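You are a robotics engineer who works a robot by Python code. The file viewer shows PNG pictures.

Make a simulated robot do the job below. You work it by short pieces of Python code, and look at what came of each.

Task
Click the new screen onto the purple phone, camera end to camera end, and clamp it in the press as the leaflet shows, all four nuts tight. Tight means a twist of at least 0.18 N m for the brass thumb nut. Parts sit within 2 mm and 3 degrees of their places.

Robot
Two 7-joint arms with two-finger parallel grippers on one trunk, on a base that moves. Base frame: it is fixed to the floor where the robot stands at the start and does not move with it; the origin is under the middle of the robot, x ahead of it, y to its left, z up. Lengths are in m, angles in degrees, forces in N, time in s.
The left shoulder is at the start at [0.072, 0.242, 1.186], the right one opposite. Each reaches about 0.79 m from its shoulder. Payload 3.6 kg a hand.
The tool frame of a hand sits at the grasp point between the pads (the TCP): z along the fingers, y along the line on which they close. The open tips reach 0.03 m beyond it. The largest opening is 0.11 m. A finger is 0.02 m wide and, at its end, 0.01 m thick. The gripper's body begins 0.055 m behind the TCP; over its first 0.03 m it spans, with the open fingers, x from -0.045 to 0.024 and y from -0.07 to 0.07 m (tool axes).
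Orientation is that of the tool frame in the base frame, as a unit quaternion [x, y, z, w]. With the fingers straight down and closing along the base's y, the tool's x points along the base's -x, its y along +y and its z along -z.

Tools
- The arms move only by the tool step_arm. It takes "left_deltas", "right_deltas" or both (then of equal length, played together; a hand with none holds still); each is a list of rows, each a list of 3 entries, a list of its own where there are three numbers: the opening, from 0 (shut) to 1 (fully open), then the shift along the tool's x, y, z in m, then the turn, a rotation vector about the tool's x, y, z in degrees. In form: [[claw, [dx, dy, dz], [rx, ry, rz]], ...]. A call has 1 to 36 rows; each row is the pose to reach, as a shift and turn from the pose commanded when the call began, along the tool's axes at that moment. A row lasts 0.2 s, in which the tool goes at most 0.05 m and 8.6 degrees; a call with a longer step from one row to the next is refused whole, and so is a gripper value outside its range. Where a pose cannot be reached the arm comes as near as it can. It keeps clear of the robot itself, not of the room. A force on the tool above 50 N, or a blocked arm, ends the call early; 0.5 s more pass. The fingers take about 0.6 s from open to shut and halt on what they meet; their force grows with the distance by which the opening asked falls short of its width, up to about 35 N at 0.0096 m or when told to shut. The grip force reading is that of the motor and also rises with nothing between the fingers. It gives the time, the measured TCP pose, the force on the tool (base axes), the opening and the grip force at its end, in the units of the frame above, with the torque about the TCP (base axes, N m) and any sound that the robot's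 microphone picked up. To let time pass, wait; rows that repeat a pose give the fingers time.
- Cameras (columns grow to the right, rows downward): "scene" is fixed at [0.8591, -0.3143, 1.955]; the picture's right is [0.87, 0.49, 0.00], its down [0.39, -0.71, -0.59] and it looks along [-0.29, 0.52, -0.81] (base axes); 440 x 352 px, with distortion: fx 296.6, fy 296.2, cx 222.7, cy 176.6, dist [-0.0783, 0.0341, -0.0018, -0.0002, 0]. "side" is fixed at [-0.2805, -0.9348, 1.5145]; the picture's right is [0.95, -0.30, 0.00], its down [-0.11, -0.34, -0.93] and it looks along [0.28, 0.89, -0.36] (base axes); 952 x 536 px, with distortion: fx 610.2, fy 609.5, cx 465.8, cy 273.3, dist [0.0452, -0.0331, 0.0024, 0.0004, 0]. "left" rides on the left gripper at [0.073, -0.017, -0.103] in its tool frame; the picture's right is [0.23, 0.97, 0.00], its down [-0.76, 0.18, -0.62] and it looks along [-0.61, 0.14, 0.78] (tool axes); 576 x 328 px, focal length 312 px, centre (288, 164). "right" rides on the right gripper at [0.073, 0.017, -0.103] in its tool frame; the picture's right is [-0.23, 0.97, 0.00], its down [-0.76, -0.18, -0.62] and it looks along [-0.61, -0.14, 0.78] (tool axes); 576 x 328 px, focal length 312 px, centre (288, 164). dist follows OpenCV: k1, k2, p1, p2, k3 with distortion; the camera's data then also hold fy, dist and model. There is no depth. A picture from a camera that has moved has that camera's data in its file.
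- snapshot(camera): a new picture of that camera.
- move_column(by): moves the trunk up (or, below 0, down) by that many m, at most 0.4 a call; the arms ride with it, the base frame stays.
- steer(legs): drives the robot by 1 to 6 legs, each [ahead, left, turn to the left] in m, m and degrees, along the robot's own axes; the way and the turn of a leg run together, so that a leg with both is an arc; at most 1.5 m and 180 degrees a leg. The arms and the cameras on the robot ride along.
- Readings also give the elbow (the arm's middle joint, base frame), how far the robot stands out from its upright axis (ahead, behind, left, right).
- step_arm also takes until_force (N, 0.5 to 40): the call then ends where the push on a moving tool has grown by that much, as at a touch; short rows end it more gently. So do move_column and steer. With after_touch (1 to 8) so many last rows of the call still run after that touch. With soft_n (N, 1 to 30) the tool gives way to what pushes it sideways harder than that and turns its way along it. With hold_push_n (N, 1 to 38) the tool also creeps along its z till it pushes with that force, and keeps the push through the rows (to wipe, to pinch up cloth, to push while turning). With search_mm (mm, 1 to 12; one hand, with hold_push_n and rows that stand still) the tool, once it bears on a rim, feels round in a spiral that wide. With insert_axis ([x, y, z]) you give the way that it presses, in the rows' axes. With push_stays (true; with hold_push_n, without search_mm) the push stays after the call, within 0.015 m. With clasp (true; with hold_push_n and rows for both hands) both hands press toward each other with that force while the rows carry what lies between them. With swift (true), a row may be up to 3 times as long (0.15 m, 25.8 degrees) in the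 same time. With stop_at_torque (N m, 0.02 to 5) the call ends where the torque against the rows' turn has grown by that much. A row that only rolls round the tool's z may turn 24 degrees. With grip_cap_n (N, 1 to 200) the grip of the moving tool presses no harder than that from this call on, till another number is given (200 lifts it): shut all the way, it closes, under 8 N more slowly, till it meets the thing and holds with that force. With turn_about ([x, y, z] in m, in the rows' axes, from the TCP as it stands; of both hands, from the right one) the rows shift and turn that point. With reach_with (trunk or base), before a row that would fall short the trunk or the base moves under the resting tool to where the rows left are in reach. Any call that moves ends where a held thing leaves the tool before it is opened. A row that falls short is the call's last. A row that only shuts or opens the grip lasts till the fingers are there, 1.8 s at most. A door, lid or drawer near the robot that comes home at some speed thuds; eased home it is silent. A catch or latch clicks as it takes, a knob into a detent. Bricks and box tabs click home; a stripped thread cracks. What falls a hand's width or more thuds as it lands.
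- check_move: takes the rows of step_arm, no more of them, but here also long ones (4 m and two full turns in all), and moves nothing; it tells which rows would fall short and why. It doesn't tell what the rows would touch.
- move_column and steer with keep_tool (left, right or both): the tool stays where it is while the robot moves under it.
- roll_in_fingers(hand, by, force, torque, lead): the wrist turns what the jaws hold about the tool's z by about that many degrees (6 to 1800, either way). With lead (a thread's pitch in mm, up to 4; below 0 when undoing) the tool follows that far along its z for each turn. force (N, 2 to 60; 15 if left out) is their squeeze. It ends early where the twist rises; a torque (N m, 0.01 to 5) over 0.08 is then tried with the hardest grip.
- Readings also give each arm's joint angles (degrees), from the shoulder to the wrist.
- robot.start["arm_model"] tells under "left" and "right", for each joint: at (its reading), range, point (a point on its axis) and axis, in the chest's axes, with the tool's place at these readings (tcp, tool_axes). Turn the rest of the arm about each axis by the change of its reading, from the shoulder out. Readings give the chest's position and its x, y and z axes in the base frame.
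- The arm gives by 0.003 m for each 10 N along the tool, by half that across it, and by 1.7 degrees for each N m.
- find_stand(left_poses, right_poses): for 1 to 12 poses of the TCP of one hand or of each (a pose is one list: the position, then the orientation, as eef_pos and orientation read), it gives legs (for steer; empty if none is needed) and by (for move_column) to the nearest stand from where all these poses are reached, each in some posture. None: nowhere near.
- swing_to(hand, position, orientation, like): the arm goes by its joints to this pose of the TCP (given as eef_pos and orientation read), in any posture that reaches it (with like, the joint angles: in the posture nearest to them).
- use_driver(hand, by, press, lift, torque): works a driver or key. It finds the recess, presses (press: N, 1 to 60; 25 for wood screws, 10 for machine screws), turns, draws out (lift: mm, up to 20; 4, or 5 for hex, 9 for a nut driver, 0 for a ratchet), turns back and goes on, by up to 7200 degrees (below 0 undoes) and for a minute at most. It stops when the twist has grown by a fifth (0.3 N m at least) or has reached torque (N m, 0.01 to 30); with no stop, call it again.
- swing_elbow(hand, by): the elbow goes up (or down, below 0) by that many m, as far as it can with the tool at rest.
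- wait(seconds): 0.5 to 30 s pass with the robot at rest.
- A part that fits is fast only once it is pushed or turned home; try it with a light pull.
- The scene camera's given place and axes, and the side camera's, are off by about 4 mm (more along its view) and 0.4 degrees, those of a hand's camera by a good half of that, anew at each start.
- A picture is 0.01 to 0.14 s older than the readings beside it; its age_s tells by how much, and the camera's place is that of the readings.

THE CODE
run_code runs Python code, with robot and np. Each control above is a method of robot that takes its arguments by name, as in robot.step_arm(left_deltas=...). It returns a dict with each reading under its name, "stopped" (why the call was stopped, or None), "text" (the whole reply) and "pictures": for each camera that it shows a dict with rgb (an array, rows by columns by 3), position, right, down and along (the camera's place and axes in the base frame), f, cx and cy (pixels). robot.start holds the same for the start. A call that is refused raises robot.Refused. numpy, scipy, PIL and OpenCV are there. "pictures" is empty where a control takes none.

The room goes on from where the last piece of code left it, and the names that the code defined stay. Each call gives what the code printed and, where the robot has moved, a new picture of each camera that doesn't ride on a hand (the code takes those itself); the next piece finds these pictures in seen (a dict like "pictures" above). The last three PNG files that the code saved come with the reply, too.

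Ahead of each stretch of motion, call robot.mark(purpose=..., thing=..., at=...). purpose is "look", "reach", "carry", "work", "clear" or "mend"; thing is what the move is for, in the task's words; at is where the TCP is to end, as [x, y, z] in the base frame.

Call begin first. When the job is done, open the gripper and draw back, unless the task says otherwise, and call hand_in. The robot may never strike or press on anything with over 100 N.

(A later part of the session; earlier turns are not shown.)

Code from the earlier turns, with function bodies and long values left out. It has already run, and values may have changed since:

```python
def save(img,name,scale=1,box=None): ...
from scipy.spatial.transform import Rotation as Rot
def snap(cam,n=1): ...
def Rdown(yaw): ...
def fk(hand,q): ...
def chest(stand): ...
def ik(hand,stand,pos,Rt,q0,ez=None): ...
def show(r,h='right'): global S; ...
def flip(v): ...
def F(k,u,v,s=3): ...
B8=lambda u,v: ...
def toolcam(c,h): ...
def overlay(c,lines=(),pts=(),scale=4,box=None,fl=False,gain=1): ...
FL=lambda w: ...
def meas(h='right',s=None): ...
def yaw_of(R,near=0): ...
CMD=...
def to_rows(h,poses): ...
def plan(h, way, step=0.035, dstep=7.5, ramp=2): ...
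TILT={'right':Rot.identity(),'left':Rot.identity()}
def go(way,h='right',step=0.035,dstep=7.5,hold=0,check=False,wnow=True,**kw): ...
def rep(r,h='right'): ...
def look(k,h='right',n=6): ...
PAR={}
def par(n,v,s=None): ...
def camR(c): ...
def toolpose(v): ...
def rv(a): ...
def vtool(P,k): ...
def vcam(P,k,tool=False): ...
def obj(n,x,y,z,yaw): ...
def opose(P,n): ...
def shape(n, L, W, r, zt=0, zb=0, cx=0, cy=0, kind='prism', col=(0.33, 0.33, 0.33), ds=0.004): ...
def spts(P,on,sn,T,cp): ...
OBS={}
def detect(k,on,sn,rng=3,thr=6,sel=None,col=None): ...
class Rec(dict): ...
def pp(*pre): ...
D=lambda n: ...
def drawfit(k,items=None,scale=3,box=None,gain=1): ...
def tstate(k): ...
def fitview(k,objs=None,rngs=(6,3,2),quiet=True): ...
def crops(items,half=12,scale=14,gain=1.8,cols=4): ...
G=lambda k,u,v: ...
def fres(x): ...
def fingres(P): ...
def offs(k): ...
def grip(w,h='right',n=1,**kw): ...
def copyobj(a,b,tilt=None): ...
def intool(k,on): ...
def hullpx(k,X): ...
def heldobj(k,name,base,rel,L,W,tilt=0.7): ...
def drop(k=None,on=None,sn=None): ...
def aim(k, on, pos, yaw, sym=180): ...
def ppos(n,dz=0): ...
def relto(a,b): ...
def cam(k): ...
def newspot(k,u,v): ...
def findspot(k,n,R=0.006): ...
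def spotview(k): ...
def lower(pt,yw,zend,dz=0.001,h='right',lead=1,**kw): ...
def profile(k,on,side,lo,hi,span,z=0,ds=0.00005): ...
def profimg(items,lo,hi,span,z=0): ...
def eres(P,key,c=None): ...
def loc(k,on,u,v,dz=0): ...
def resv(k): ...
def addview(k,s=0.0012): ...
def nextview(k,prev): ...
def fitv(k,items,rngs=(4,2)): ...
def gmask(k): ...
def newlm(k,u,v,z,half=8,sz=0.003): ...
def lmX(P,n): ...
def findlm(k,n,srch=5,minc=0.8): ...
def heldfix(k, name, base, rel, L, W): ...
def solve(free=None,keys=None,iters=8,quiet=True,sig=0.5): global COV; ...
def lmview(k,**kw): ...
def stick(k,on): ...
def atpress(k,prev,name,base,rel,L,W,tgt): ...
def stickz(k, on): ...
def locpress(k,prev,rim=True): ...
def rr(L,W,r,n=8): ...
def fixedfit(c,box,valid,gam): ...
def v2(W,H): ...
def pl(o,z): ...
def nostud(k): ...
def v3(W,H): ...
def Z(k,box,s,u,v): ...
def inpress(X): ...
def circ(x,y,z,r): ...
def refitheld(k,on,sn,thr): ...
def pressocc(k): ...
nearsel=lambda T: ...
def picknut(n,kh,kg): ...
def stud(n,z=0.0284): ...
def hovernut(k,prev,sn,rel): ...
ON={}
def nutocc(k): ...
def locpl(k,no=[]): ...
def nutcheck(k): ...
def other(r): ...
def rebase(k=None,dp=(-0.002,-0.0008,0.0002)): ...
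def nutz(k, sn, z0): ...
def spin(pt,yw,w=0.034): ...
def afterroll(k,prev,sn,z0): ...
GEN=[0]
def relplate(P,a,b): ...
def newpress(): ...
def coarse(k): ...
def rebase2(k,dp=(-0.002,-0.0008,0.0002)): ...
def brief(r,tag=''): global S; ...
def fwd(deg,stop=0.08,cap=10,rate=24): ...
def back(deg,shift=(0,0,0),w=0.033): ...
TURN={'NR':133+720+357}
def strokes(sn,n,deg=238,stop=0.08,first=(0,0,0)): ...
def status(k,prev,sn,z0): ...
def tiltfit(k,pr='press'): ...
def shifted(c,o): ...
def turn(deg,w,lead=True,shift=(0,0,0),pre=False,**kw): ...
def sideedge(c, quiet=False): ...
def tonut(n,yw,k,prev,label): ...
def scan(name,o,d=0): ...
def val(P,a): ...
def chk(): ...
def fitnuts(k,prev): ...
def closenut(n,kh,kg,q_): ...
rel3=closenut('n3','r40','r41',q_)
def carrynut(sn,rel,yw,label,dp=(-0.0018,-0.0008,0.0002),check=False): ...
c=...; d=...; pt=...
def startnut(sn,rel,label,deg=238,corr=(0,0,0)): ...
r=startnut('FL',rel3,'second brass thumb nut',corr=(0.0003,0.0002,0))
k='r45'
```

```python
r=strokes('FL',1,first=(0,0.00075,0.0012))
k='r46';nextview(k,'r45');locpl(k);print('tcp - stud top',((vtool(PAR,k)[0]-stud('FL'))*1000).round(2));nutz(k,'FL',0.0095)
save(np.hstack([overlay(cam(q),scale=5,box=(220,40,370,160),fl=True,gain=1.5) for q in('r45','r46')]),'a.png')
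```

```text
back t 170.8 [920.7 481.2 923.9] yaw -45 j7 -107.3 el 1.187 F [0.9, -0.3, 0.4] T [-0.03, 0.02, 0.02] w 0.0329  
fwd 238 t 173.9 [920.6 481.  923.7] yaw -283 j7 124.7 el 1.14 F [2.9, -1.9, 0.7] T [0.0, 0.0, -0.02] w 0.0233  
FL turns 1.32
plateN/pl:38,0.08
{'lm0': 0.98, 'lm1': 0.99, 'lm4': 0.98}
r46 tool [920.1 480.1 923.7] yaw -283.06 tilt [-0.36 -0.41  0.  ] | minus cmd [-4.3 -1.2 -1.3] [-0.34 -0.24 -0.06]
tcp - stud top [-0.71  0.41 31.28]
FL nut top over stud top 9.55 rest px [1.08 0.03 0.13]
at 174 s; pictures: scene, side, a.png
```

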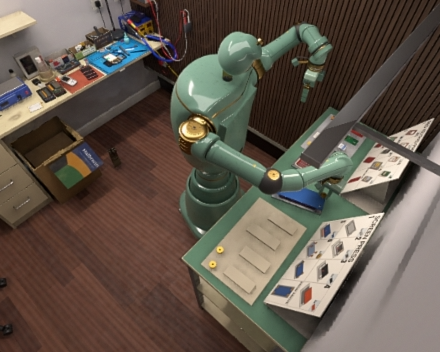

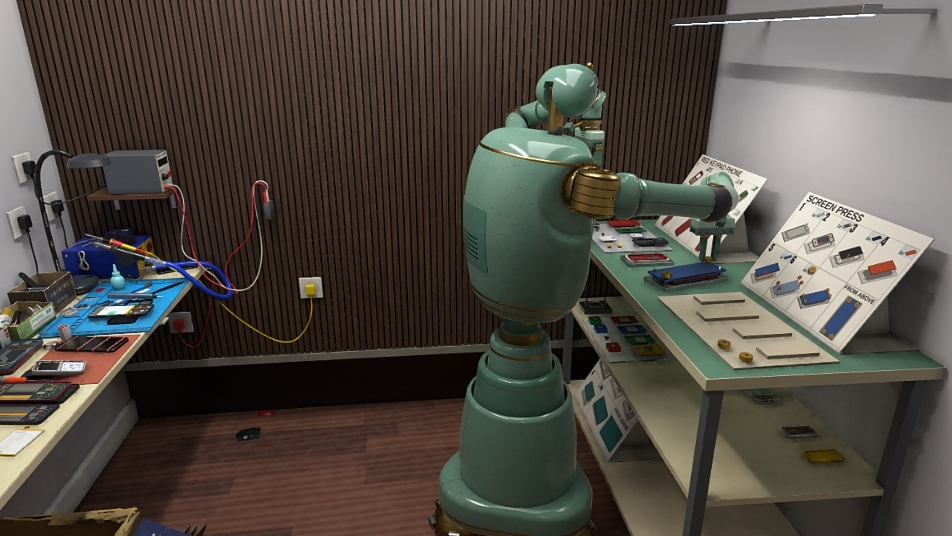

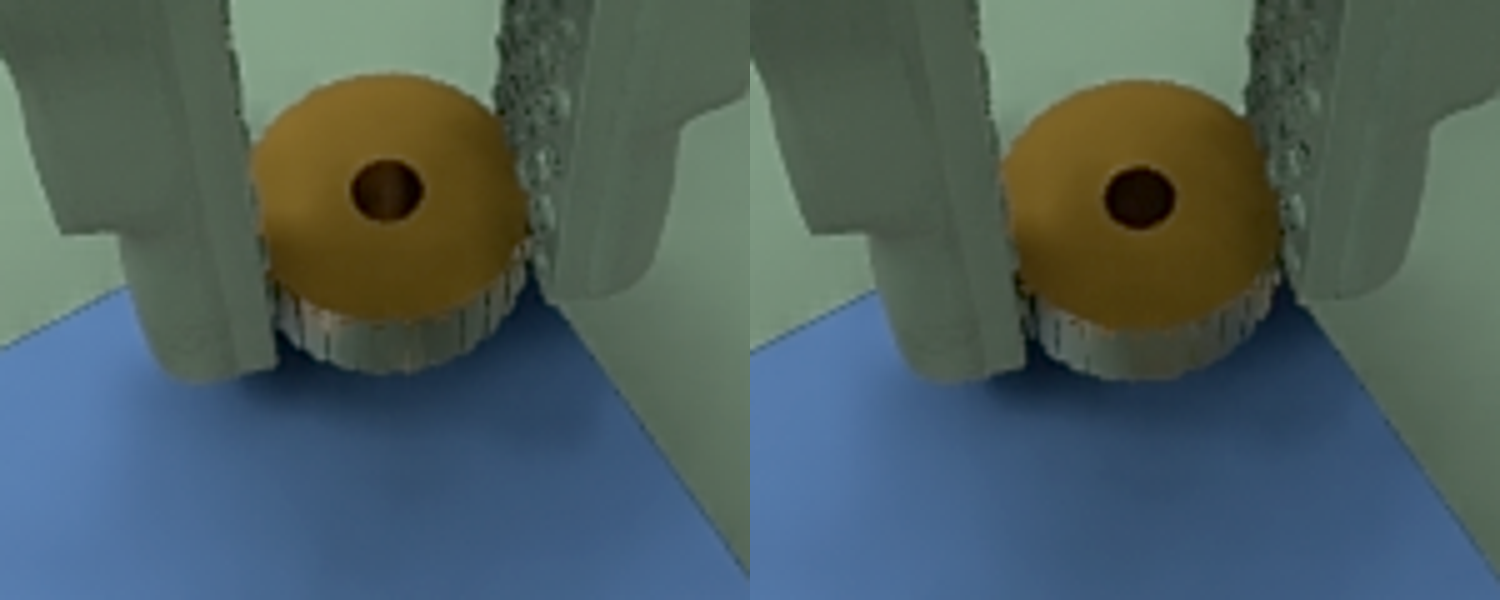

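```python
r=strokes('FL',3,first=(0.0003,-0.0003,0.0003))
def where(k,prev,sn,z0):
    nextview(k,prev);locpl(k);print('tcp - stud top',((vtool(PAR,k)[0]-stud(sn))*1000).round(2));z=nutz(k,sn,z0)
    save(drawfit(k,[('plateN','pl'),('press','base')],gain=1.2),'a.png');return z
z=where('r47','r46','FL',0.0076)
```

```text
back t 176.9 [920.3 479.8 923.8] yaw -45 j7 -107.4 el 1.1853 F [0.8, -0.3, 0.1] T [0.0, 0.03, -0.03] w 0.0325  
fwd 238 t 180.3 [920.3 480.9 923.1] yaw -283 j7 123.7 el 1.1347 F [0.8, 1.7, 1.3] T [0.06, -0.02, 0.03] w 0.0238  
back t 183.2 [920.8 480.9 923. ] yaw -45 j7 -107.6 el 1.187 F [0.0, -0.1, -0.5] T [0.01, 0.01, 0.0] w 0.0327  
fwd 238 t 186.6 [919.6 480.  921.6] yaw -283 j7 124.2 el 1.1347 F [-1.1, -3.3, 2.0] T [-0.05, 0.02, 0.02] w 0.0238  
back t 189.5 [920.  480.4 921.3] yaw -45 j7 -107.8 el 1.1855 F [0.1, -0.7, 0.6] T [-0.01, 0.01, 0.0] w 0.0328  
fwd 238 t 192.8 [921.4 479.1 922.4] yaw -283 j7 124.5 el 1.1395 F [-0.9, -2.0, 0.2] T [-0.05, 0.05, 0.04] w 0.0239  
FL turns 3.31
plateN/pl:37,0.11
{'lm0': 0.97, 'lm1': 0.99, 'lm4': 0.97}
r47 tool [920.4 479.3 922.3] yaw -283.36 tilt [-0.75  0.07  0.  ] | minus cmd [-4.3 -1.7 -1. ] [-0.73  0.24 -0.36]
tcp - stud top [-0.41 -0.34 29.83]
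FL nut top over stud top 7.32 rest px [ 0.2  -0.25  0.29]
at 193 s; pictures: scene, side, a.png
```

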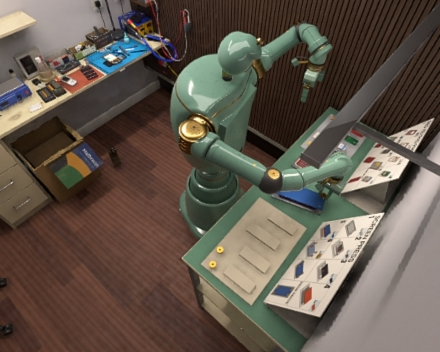

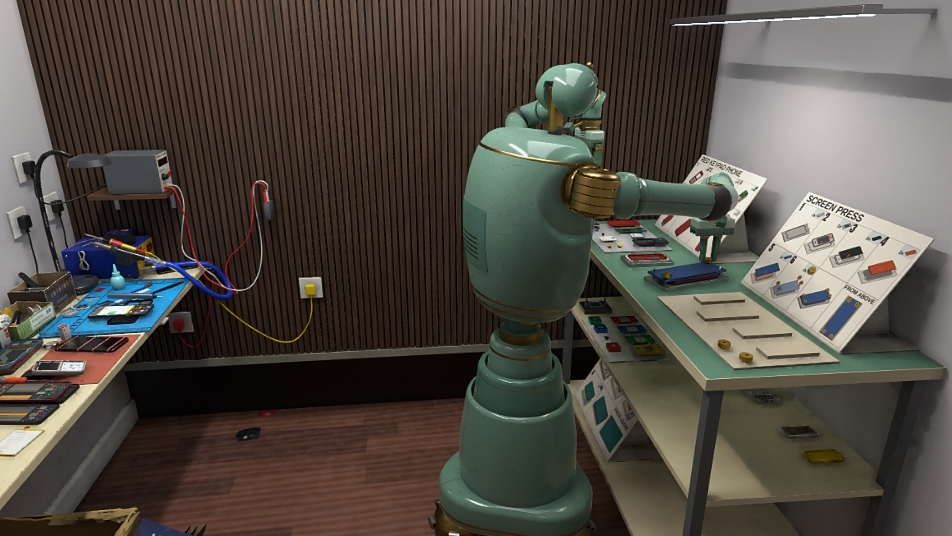

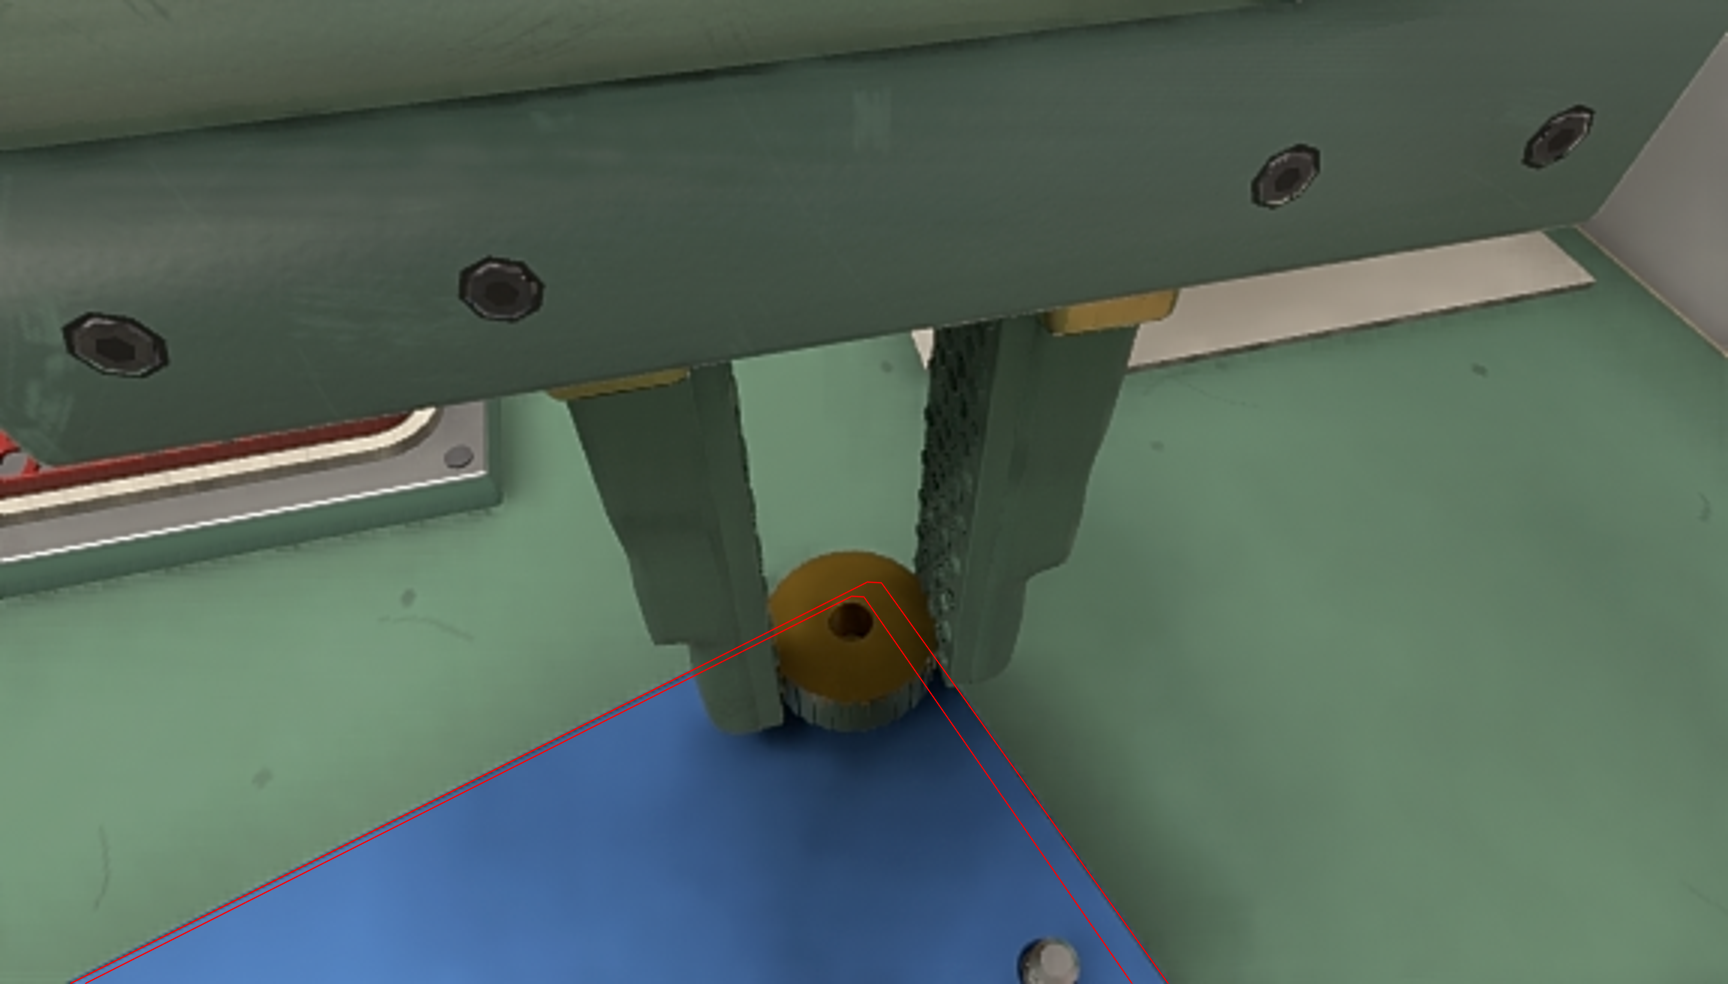

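```python
r=strokes('FL',1,deg=214,first=(-0.0001,-0.0002,0.0001))
z=where('r48','r47','FL',0.0069)
```

```text
back t 195.5 [919.8 481.  920.9] yaw -69 j7 -83.8 el 1.1802 F [0.3, -1.0, 0.9] T [0.0, 0.01, 0.01] w 0.0326  
fwd 214 t 198.6 [919.6 479.2 921.6] yaw -283 j7 124.9 el 1.1395 F [1.9, -1.3, -0.2] T [0.0, -0.04, 0.03] w 0.0246  
FL turns 3.9
plateN/pl:36,0.02
{'lm0': 0.98, 'lm1': 0.99, 'lm4': 0.97}
r48 tool [920.4 479.8 921. ] yaw -283.14 tilt [-0.66 -0.02  0.  ] | minus cmd [-4.2 -0.9 -1.8] [-0.64  0.15 -0.14]
tcp - stud top [-0.43  0.25 28.59]
FL nut top over stud top 7.01 rest px [ 0.61 -0.21  0.23]
at 199 s; pictures: scene, side, a.png
```

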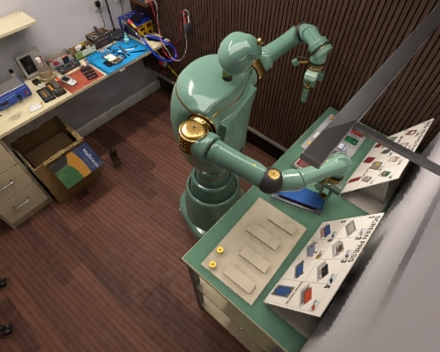

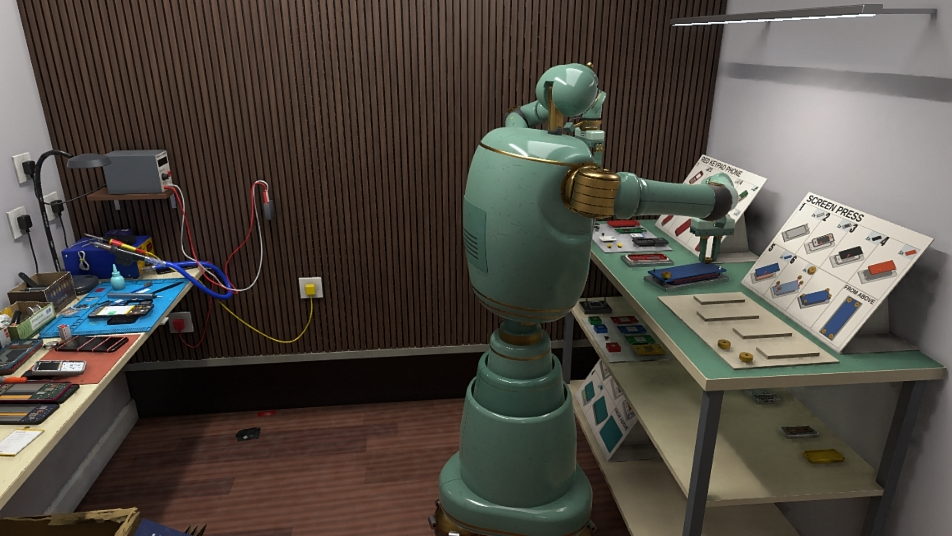

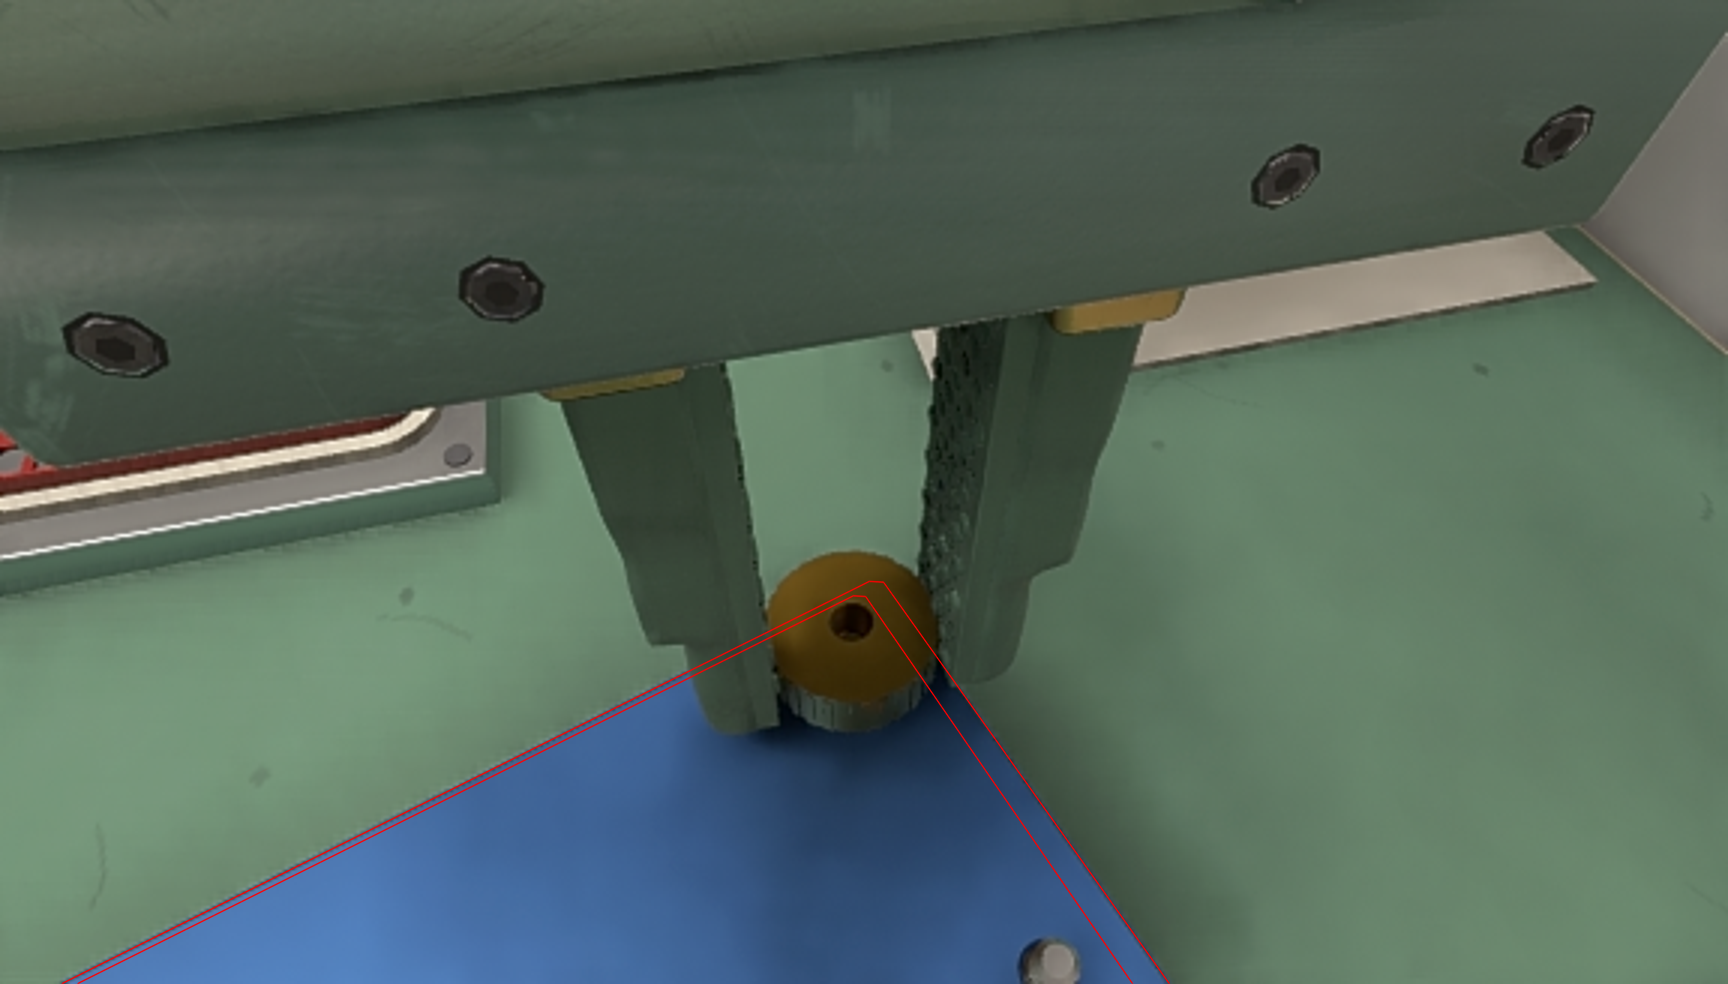

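```python
def reachnut(n,yw,label,old,dp=(-0.002,-0.001,0.0005)):
    p0=CMD['right']['p'];y0=CMD['right']['yaw'];pt=ppos(n,0.05)-np.array(dp)
    mid=lambda f,z:np.r_[(p0*(1-f)+pt*f)[:2],z]
    way=[(mid(0.003,p0[2]+0.028),y0+np.sign(yw-y0)*5,0.04),(mid(0.18,0.985),y0*0.8+yw*0.2,0.04),(mid(0.82,0.99),y0*0.15+yw*0.85,0.04),(mid(0.985,pt[2]+0.03),yw,0.04),(pt,yw,0.04)]
    Q=plan('right',way,0.03,7.5);rows=to_rows('right',[(q[:3],TILT['right']*Rdown(q[3]),0.04) for q in Q]);t_=robot.check_move(right_deltas=rows)['text'];print(len(rows),t_)
    if 'every row is in reach' not in t_: return
    robot.mark(purpose='clear',thing=old,at=[float(a) for a in meas()[0]]);grip(0.04,grip_cap_n=200)
    robot.mark(purpose='reach',thing=label,at=[float(a) for a in ppos(n,0.0225)])
    return go(way,step=0.03,dstep=7.5,hold=1)
r=reachnut('n2',-160,'third brass thumb nut','second brass thumb nut')
if r:
    fitnuts('r49','r41');intool('r49','n2');save(drawfit('r49',gain=1.2),'a.png')
    sd7=shifted(snap('side',6),(0.88,-3.87));save(overlay(sd7,scale=12,box=(640,252,735,295)),'b.png')
```

```text
22 every row is in reach
t 199.3 stopped None pos [0.9193, 0.4793, 0.9218] q [-0.621, 0.784, -0.003, -0.003] F [-0.5, 1.0, 0.1] T [0.01, 0.02, 0.01] w 0.0398 gf 0.1
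  j [90.5, 7.3, -90.3, 60.9, -128.9, 103.1, 124.9] elbow [0.726, 0.267, 1.1395] base [0.3411, 0.5203, 0.1] chest [0.3977, 0.5206, 1.1851]
   left_mean force [0.4, -0.09, -0.09]
   right_mean force [0.97, -0.31, -0.18]
   right joints allow a turn about the tool's z of [60.0, -300.0]
  meas-cmd mm [-5.3 -1.4 -1. ] deg [-0.46  0.22 -0.24]
t 204.2 stopped None pos [0.6441, 0.0635, 0.92] q [0.985, 0.173, 0.001, 0.004] F [0.3, 0.4, -0.1] T [-0.01, 0.01, -0.01] w 0.0398 gf 0.0
  j [103.7, 102.9, -109.0, 127.7, -128.8, 95.2, -22.7] elbow [0.379, -0.0352, 1.1659] base [0.3412, 0.5203, 0.1] chest [0.399, 0.5207, 1.1843]
   right joints allow a turn about the tool's z of [220.0, -150.0]
  meas-cmd mm [-3.7 -2.  -1.3] deg [-0.41 -0.02 -0.08]
{}
mat/mat:4,0.09 n1/nut:25,0.16 n1/nh:9,0.13 n2/nut:35,0.31 n2/nh:12,0.22
r49 tool [644.4  64.2 920.8] yaw -159.99 tilt [-0.37 -0.23 -0.  ] | minus cmd [-3.4 -1.3 -0.5] [-0.35 -0.06  0.01]
n2 in tool [ 1.4  0.  49. ] [ 0.41 -0.17 20.01]
at 204 s; pictures: scene, side, a.png, b.png
```

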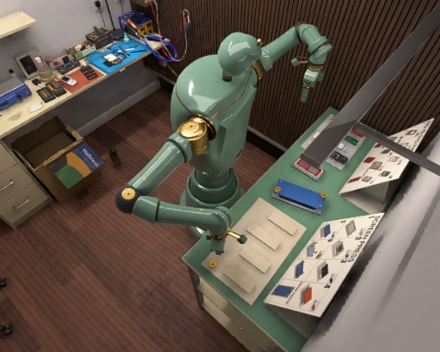

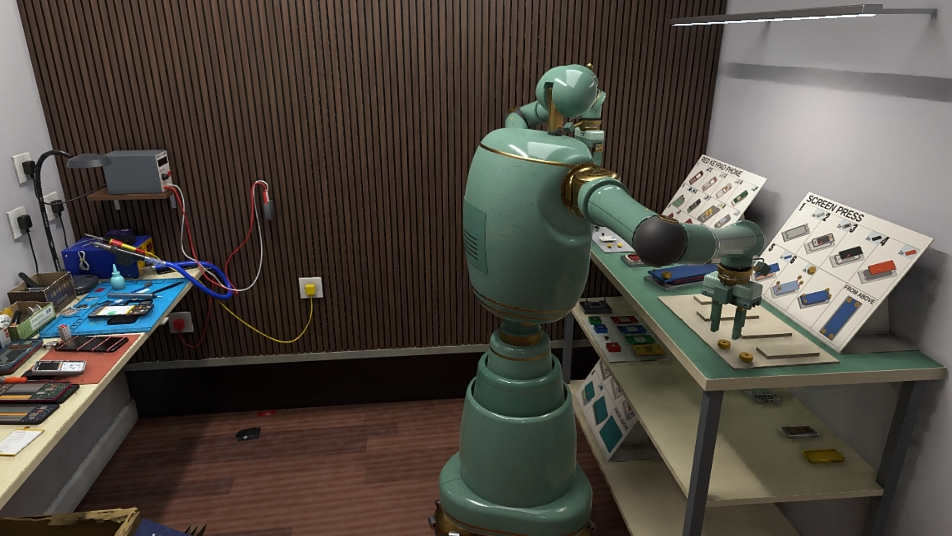

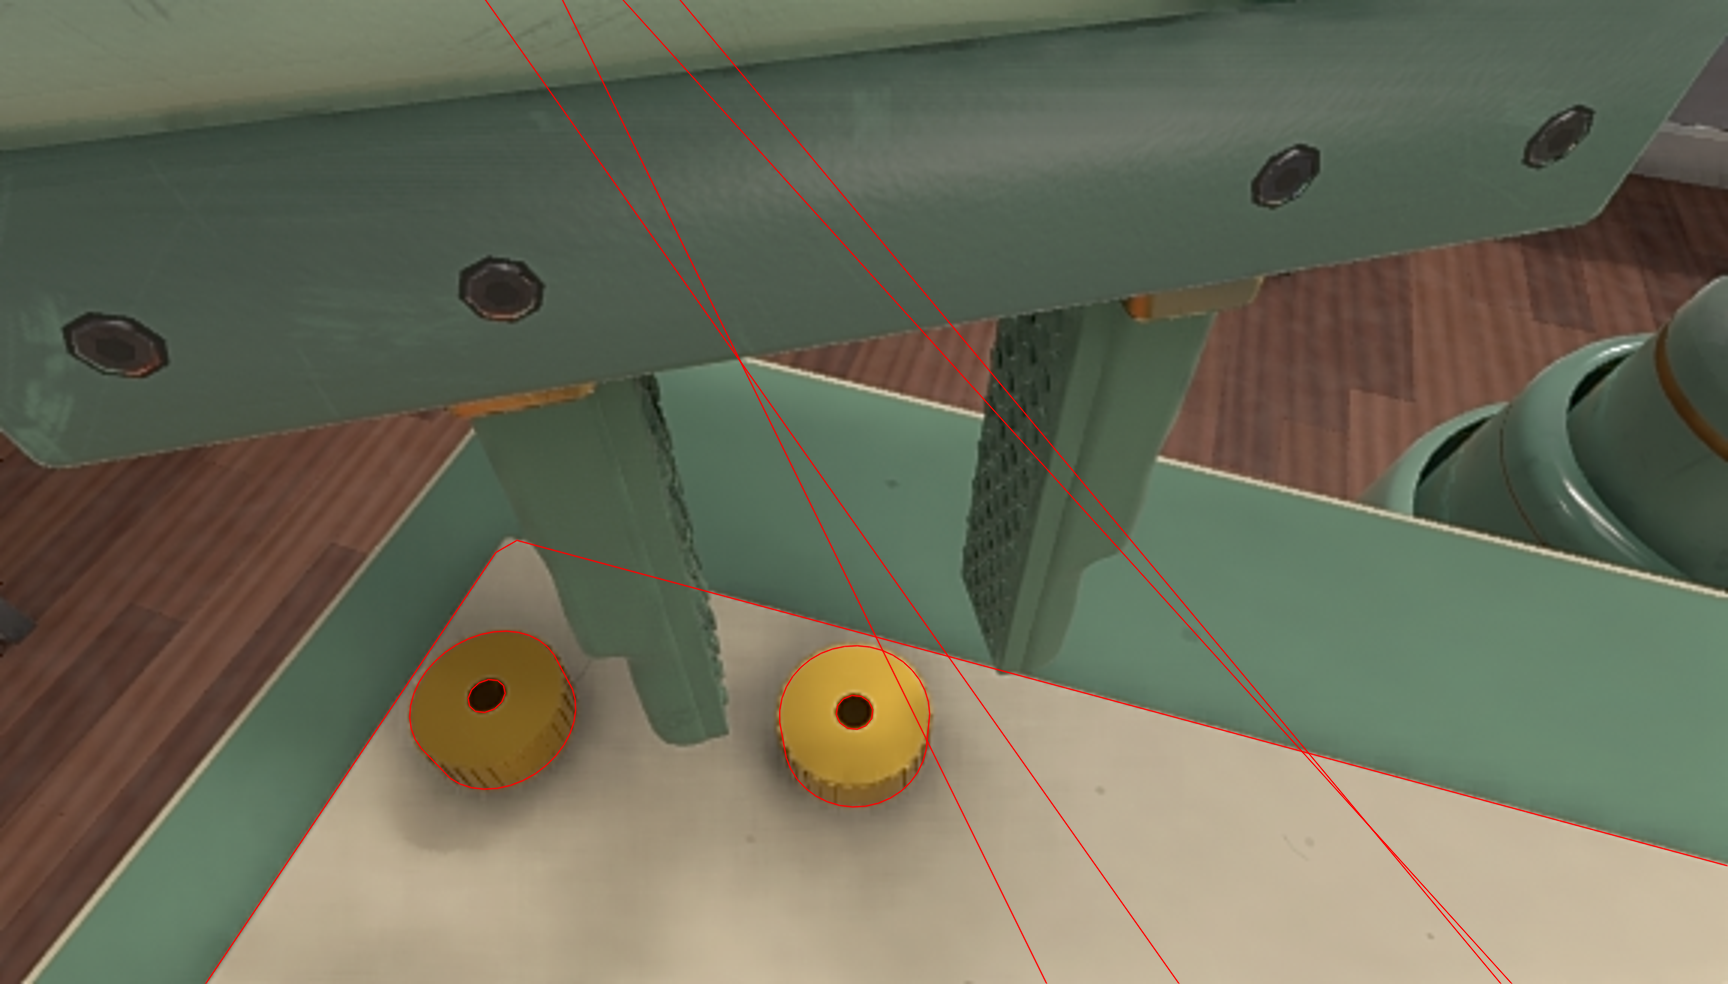

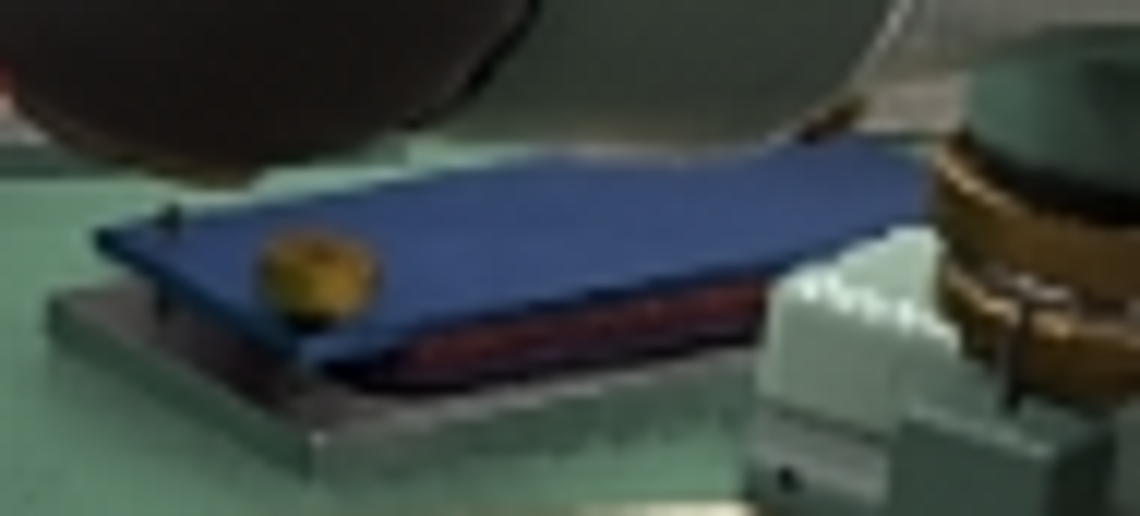

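```python
def picknut2(n,kh,k1,k2):
    c=CMD['right'];p_,R_=vtool(PAR,kh);e=(Rot.from_matrix(R_)*Rdown(c['yaw']).inv()).as_rotvec(degrees=True)
    c['R']=Rot.from_rotvec([e[0]*0.9,e[1]*0.9,0],degrees=True)*c['R']
    dp,dy=offs(kh);tgt=ppos(n,0.0225)
    r=go([(tgt-dp,c['yaw'],0.04)],step=0.014)
    fitnuts(k1,kh);q_,_=intool(k1,n)
    if (k1,n,'nh') in OBS and np.linalg.norm(q_[:2])<0.003 and 0.020<q_[2]<0.026:
        rel=closenut(n,k1,k2,np.r_[q_[:2]*0.6,0.0225+(q_[2]-0.0225)*0.6]);save(drawfit(k2,[(n+'g','nut'),(n+'g','nh')],gain=1.2),'a.png');return rel
    save(drawfit(k1,gain=1.2),'a.png')
rel2=picknut2('n2','r49','r50','r51')
```

```text
t 205.3 stopped None pos [0.6458, 0.0636, 0.8947] q [0.985, 0.173, -0.001, 0.0] F [-0.2, -0.7, -0.5] T [0.02, -0.01, -0.04] w 0.0398 gf 0.1
  j [101.8, 100.9, -112.8, 125.6, -128.2, 88.7, -19.4] elbow [0.3876, -0.035, 1.1682] base [0.3412, 0.5203, 0.1] chest [0.399, 0.5207, 1.1843]
   right joints allow a turn about the tool's z of [200.0, -150.0]
  meas-cmd mm [-3.5 -2.1 -0.1] deg [ 0.    0.28 -0.08]
{'lm22': 0.89, 'lm29': 0.94}
mat/mat:4,0.10 n1/nut:19,0.34 n1/nh:9,0.12 n2/nut:32,0.36 n2/nh:12,0.16
r50 tool [646.3  64.9 895. ] yaw -160.10 tilt [ 0.1  0.1 -0. ] | minus cmd [-3.  -0.8  0.2] [ 0.12  0.27 -0.1 ]
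n2 in tool [-0.48  0.56 23.12] [-0.11  0.08 19.9 ]
t 207.0 stopped None pos [0.6454, 0.0633, 0.8943] q [0.985, 0.173, -0.002, 0.0] F [-0.2, -1.0, -0.5] T [0.0, -0.01, -0.01] w 0.0244 gf 13.9
  j [101.6, 100.9, -112.7, 125.6, -128.1, 88.6, -19.4] elbow [0.3876, -0.035, 1.1682] base [0.3412, 0.5203, 0.1] chest [0.399, 0.5207, 1.1843]
   right joints allow a turn about the tool's z of [200.0, -150.0]
  meas-cmd mm [-3.8 -1.9 -0.1] deg [-0.02  0.4  -0.08]
mat/mat:6,0.03 n2g/nut:19,0.12 n2g/nh:12,0.19 n1/nut:35,0.25 n1/nh:12,0.14
r51 tool [646.   64.6 894.5] yaw -160.07 tilt [ 0.09  0.18 -0.  ] | minus cmd [-3.2 -0.7  0.1] [ 0.11  0.35 -0.07]
n2g rel n2 [-0.7   0.23 -0.  ] yaw 0.00 normal deg [0. 0.]
n2g in tool [-0.62 -0.05 22.68] [-0.12  0.16 19.93]
at 207 s; pictures: scene, side, a.png
```

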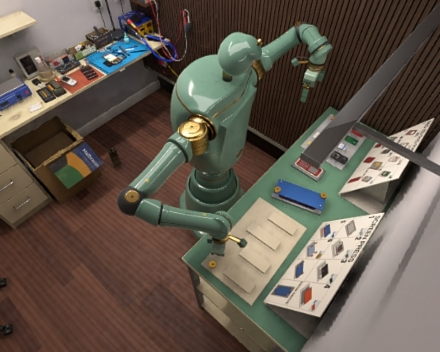

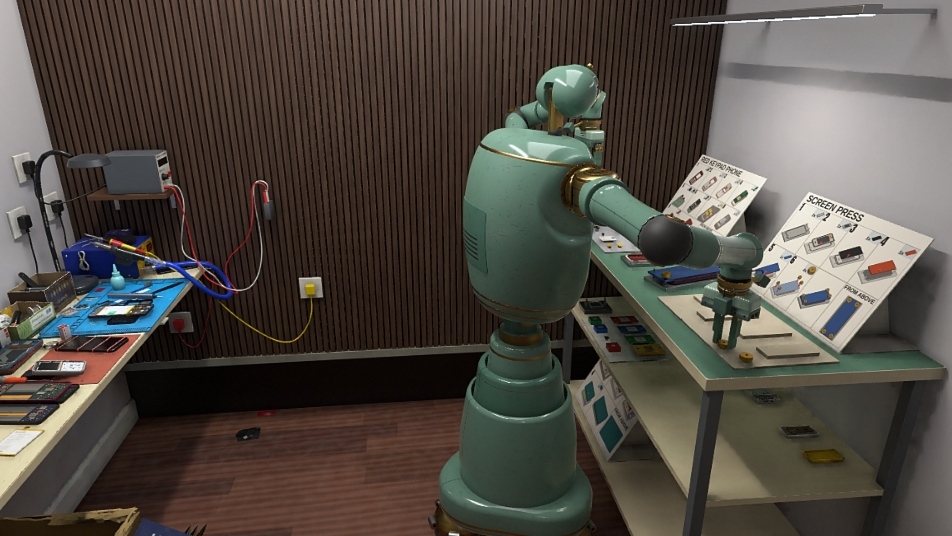

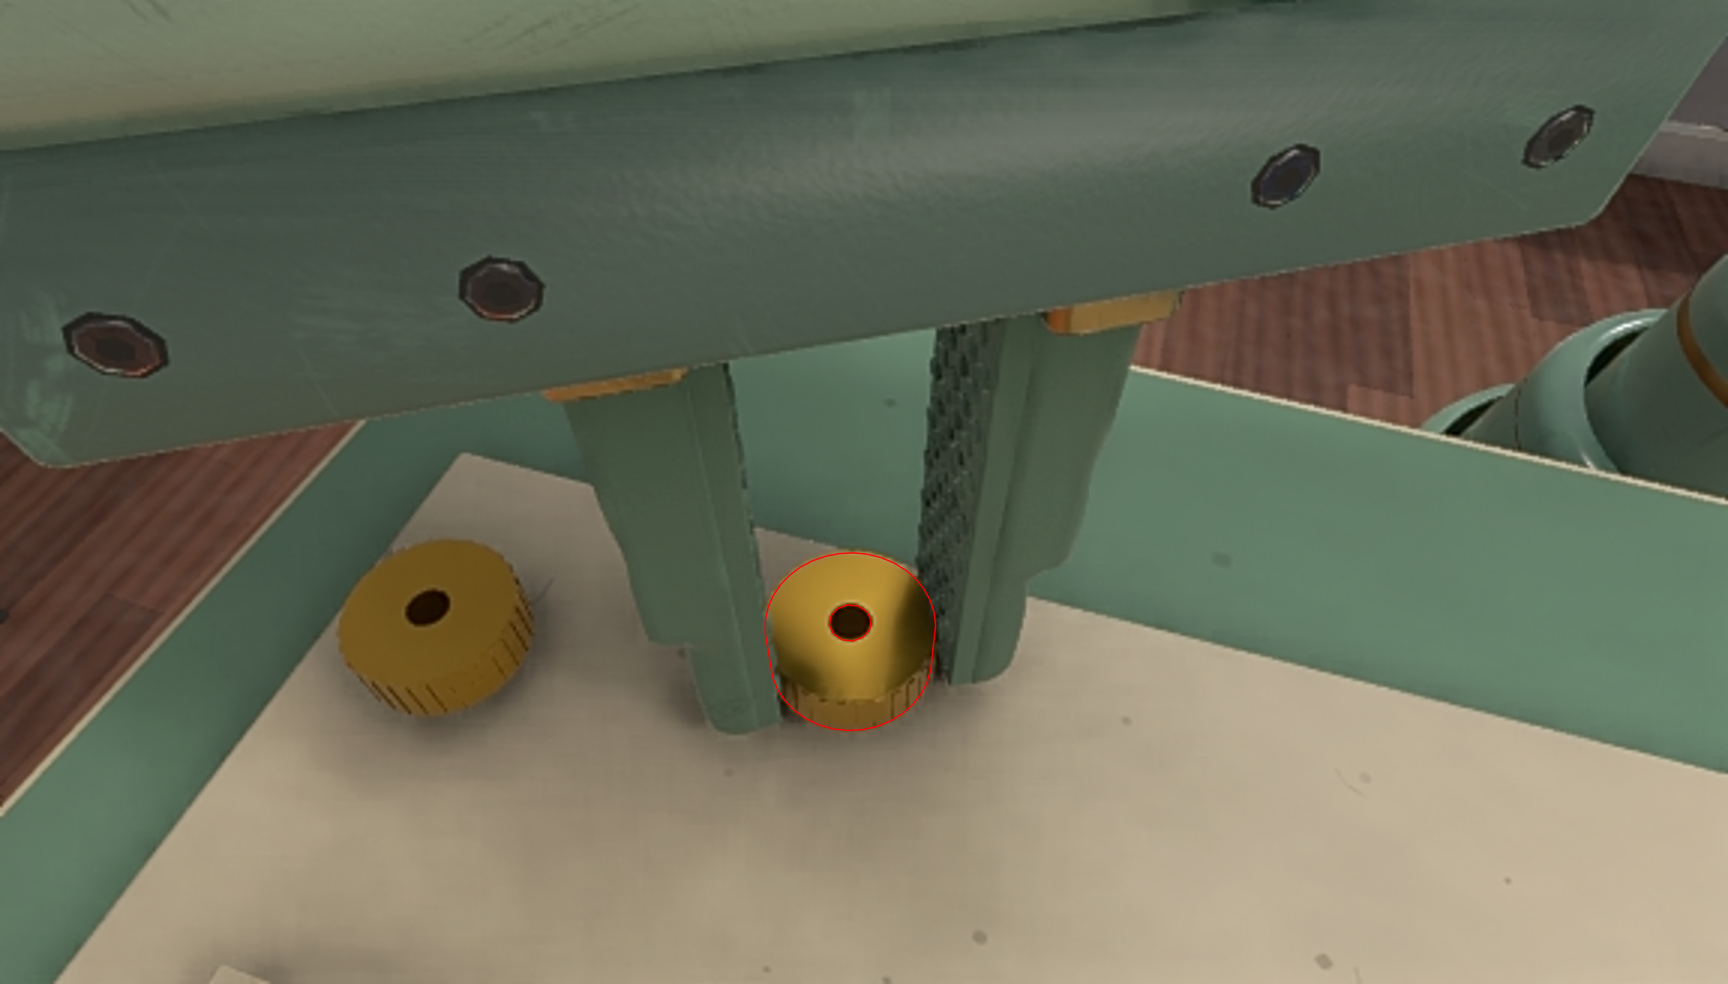

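```python
CMD['right']['R']=Rot.from_rotvec([0.03,0.1,0],degrees=True)*CMD['right']['R']
r=carrynut('NL',rel2,-32,'third brass thumb nut',dp=(-0.0032,-0.001,0.001))
if r:
    newpress();d=hovernut('r52','r38','NL',rel2);relto('plateN','press');relto('press','press_%d'%(GEN[0]-1));nutcheck('r52')
    save(drawfit('r52',[('plateN','pl'),('press','base'),('nutr52','nut'),('nutr52','nh')],gain=1.2),'a.png')
```

```text
27 every row is in reach
t 212.8 stopped None pos [0.7305, 0.4667, 0.9353] q [0.276, 0.961, 0.002, -0.002] F [0.4, -0.4, -0.2] T [-0.01, 0.0, 0.0] w 0.0234 gf 13.8
  j [104.7, 21.8, -107.9, 115.6, -116.8, 86.9, -80.2] elbow [0.7132, 0.1889, 1.2075] base [0.3412, 0.5203, 0.1] chest [0.3965, 0.5203, 1.1869]
   right joints allow a turn about the tool's z of [280.0, -100.0]
  meas-cmd mm [-3.5 -0.4  0.2] deg [ 0.3   0.33 -0.05]
plateN/pl:20,0.29 press/base:62,0.21 mat/mat:30,0.15
{'lm0': 0.98, 'lm1': 0.99, 'lm3': 0.98, 'lm4': 0.97, 'lm16': 0.81, 'lm32': 0.98, 'lm33': 0.98, 'lm34': 0.92, 'lm35': 0.95, 'lm37': 0.99}
r52 tool [730.6 466.3 935.1] yaw -31.96 tilt [ 0.34  0.22 -0.  ] | minus cmd [-3.4 -0.8  0. ] [0.36 0.39 0.04]
nut top - stud top (world mm) [-0.47  0.04 20.01]
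plateN rel press [ 0.59  0.2  20.23] yaw 0.05 normal deg [0. 0.]
press rel press_4 [0.32 0.52 0.  ] yaw 0.16 normal deg [0. 0.]
hole shift px [-0.14 -0.02  0.12]
at 213 s; pictures: scene, side, a.png
```

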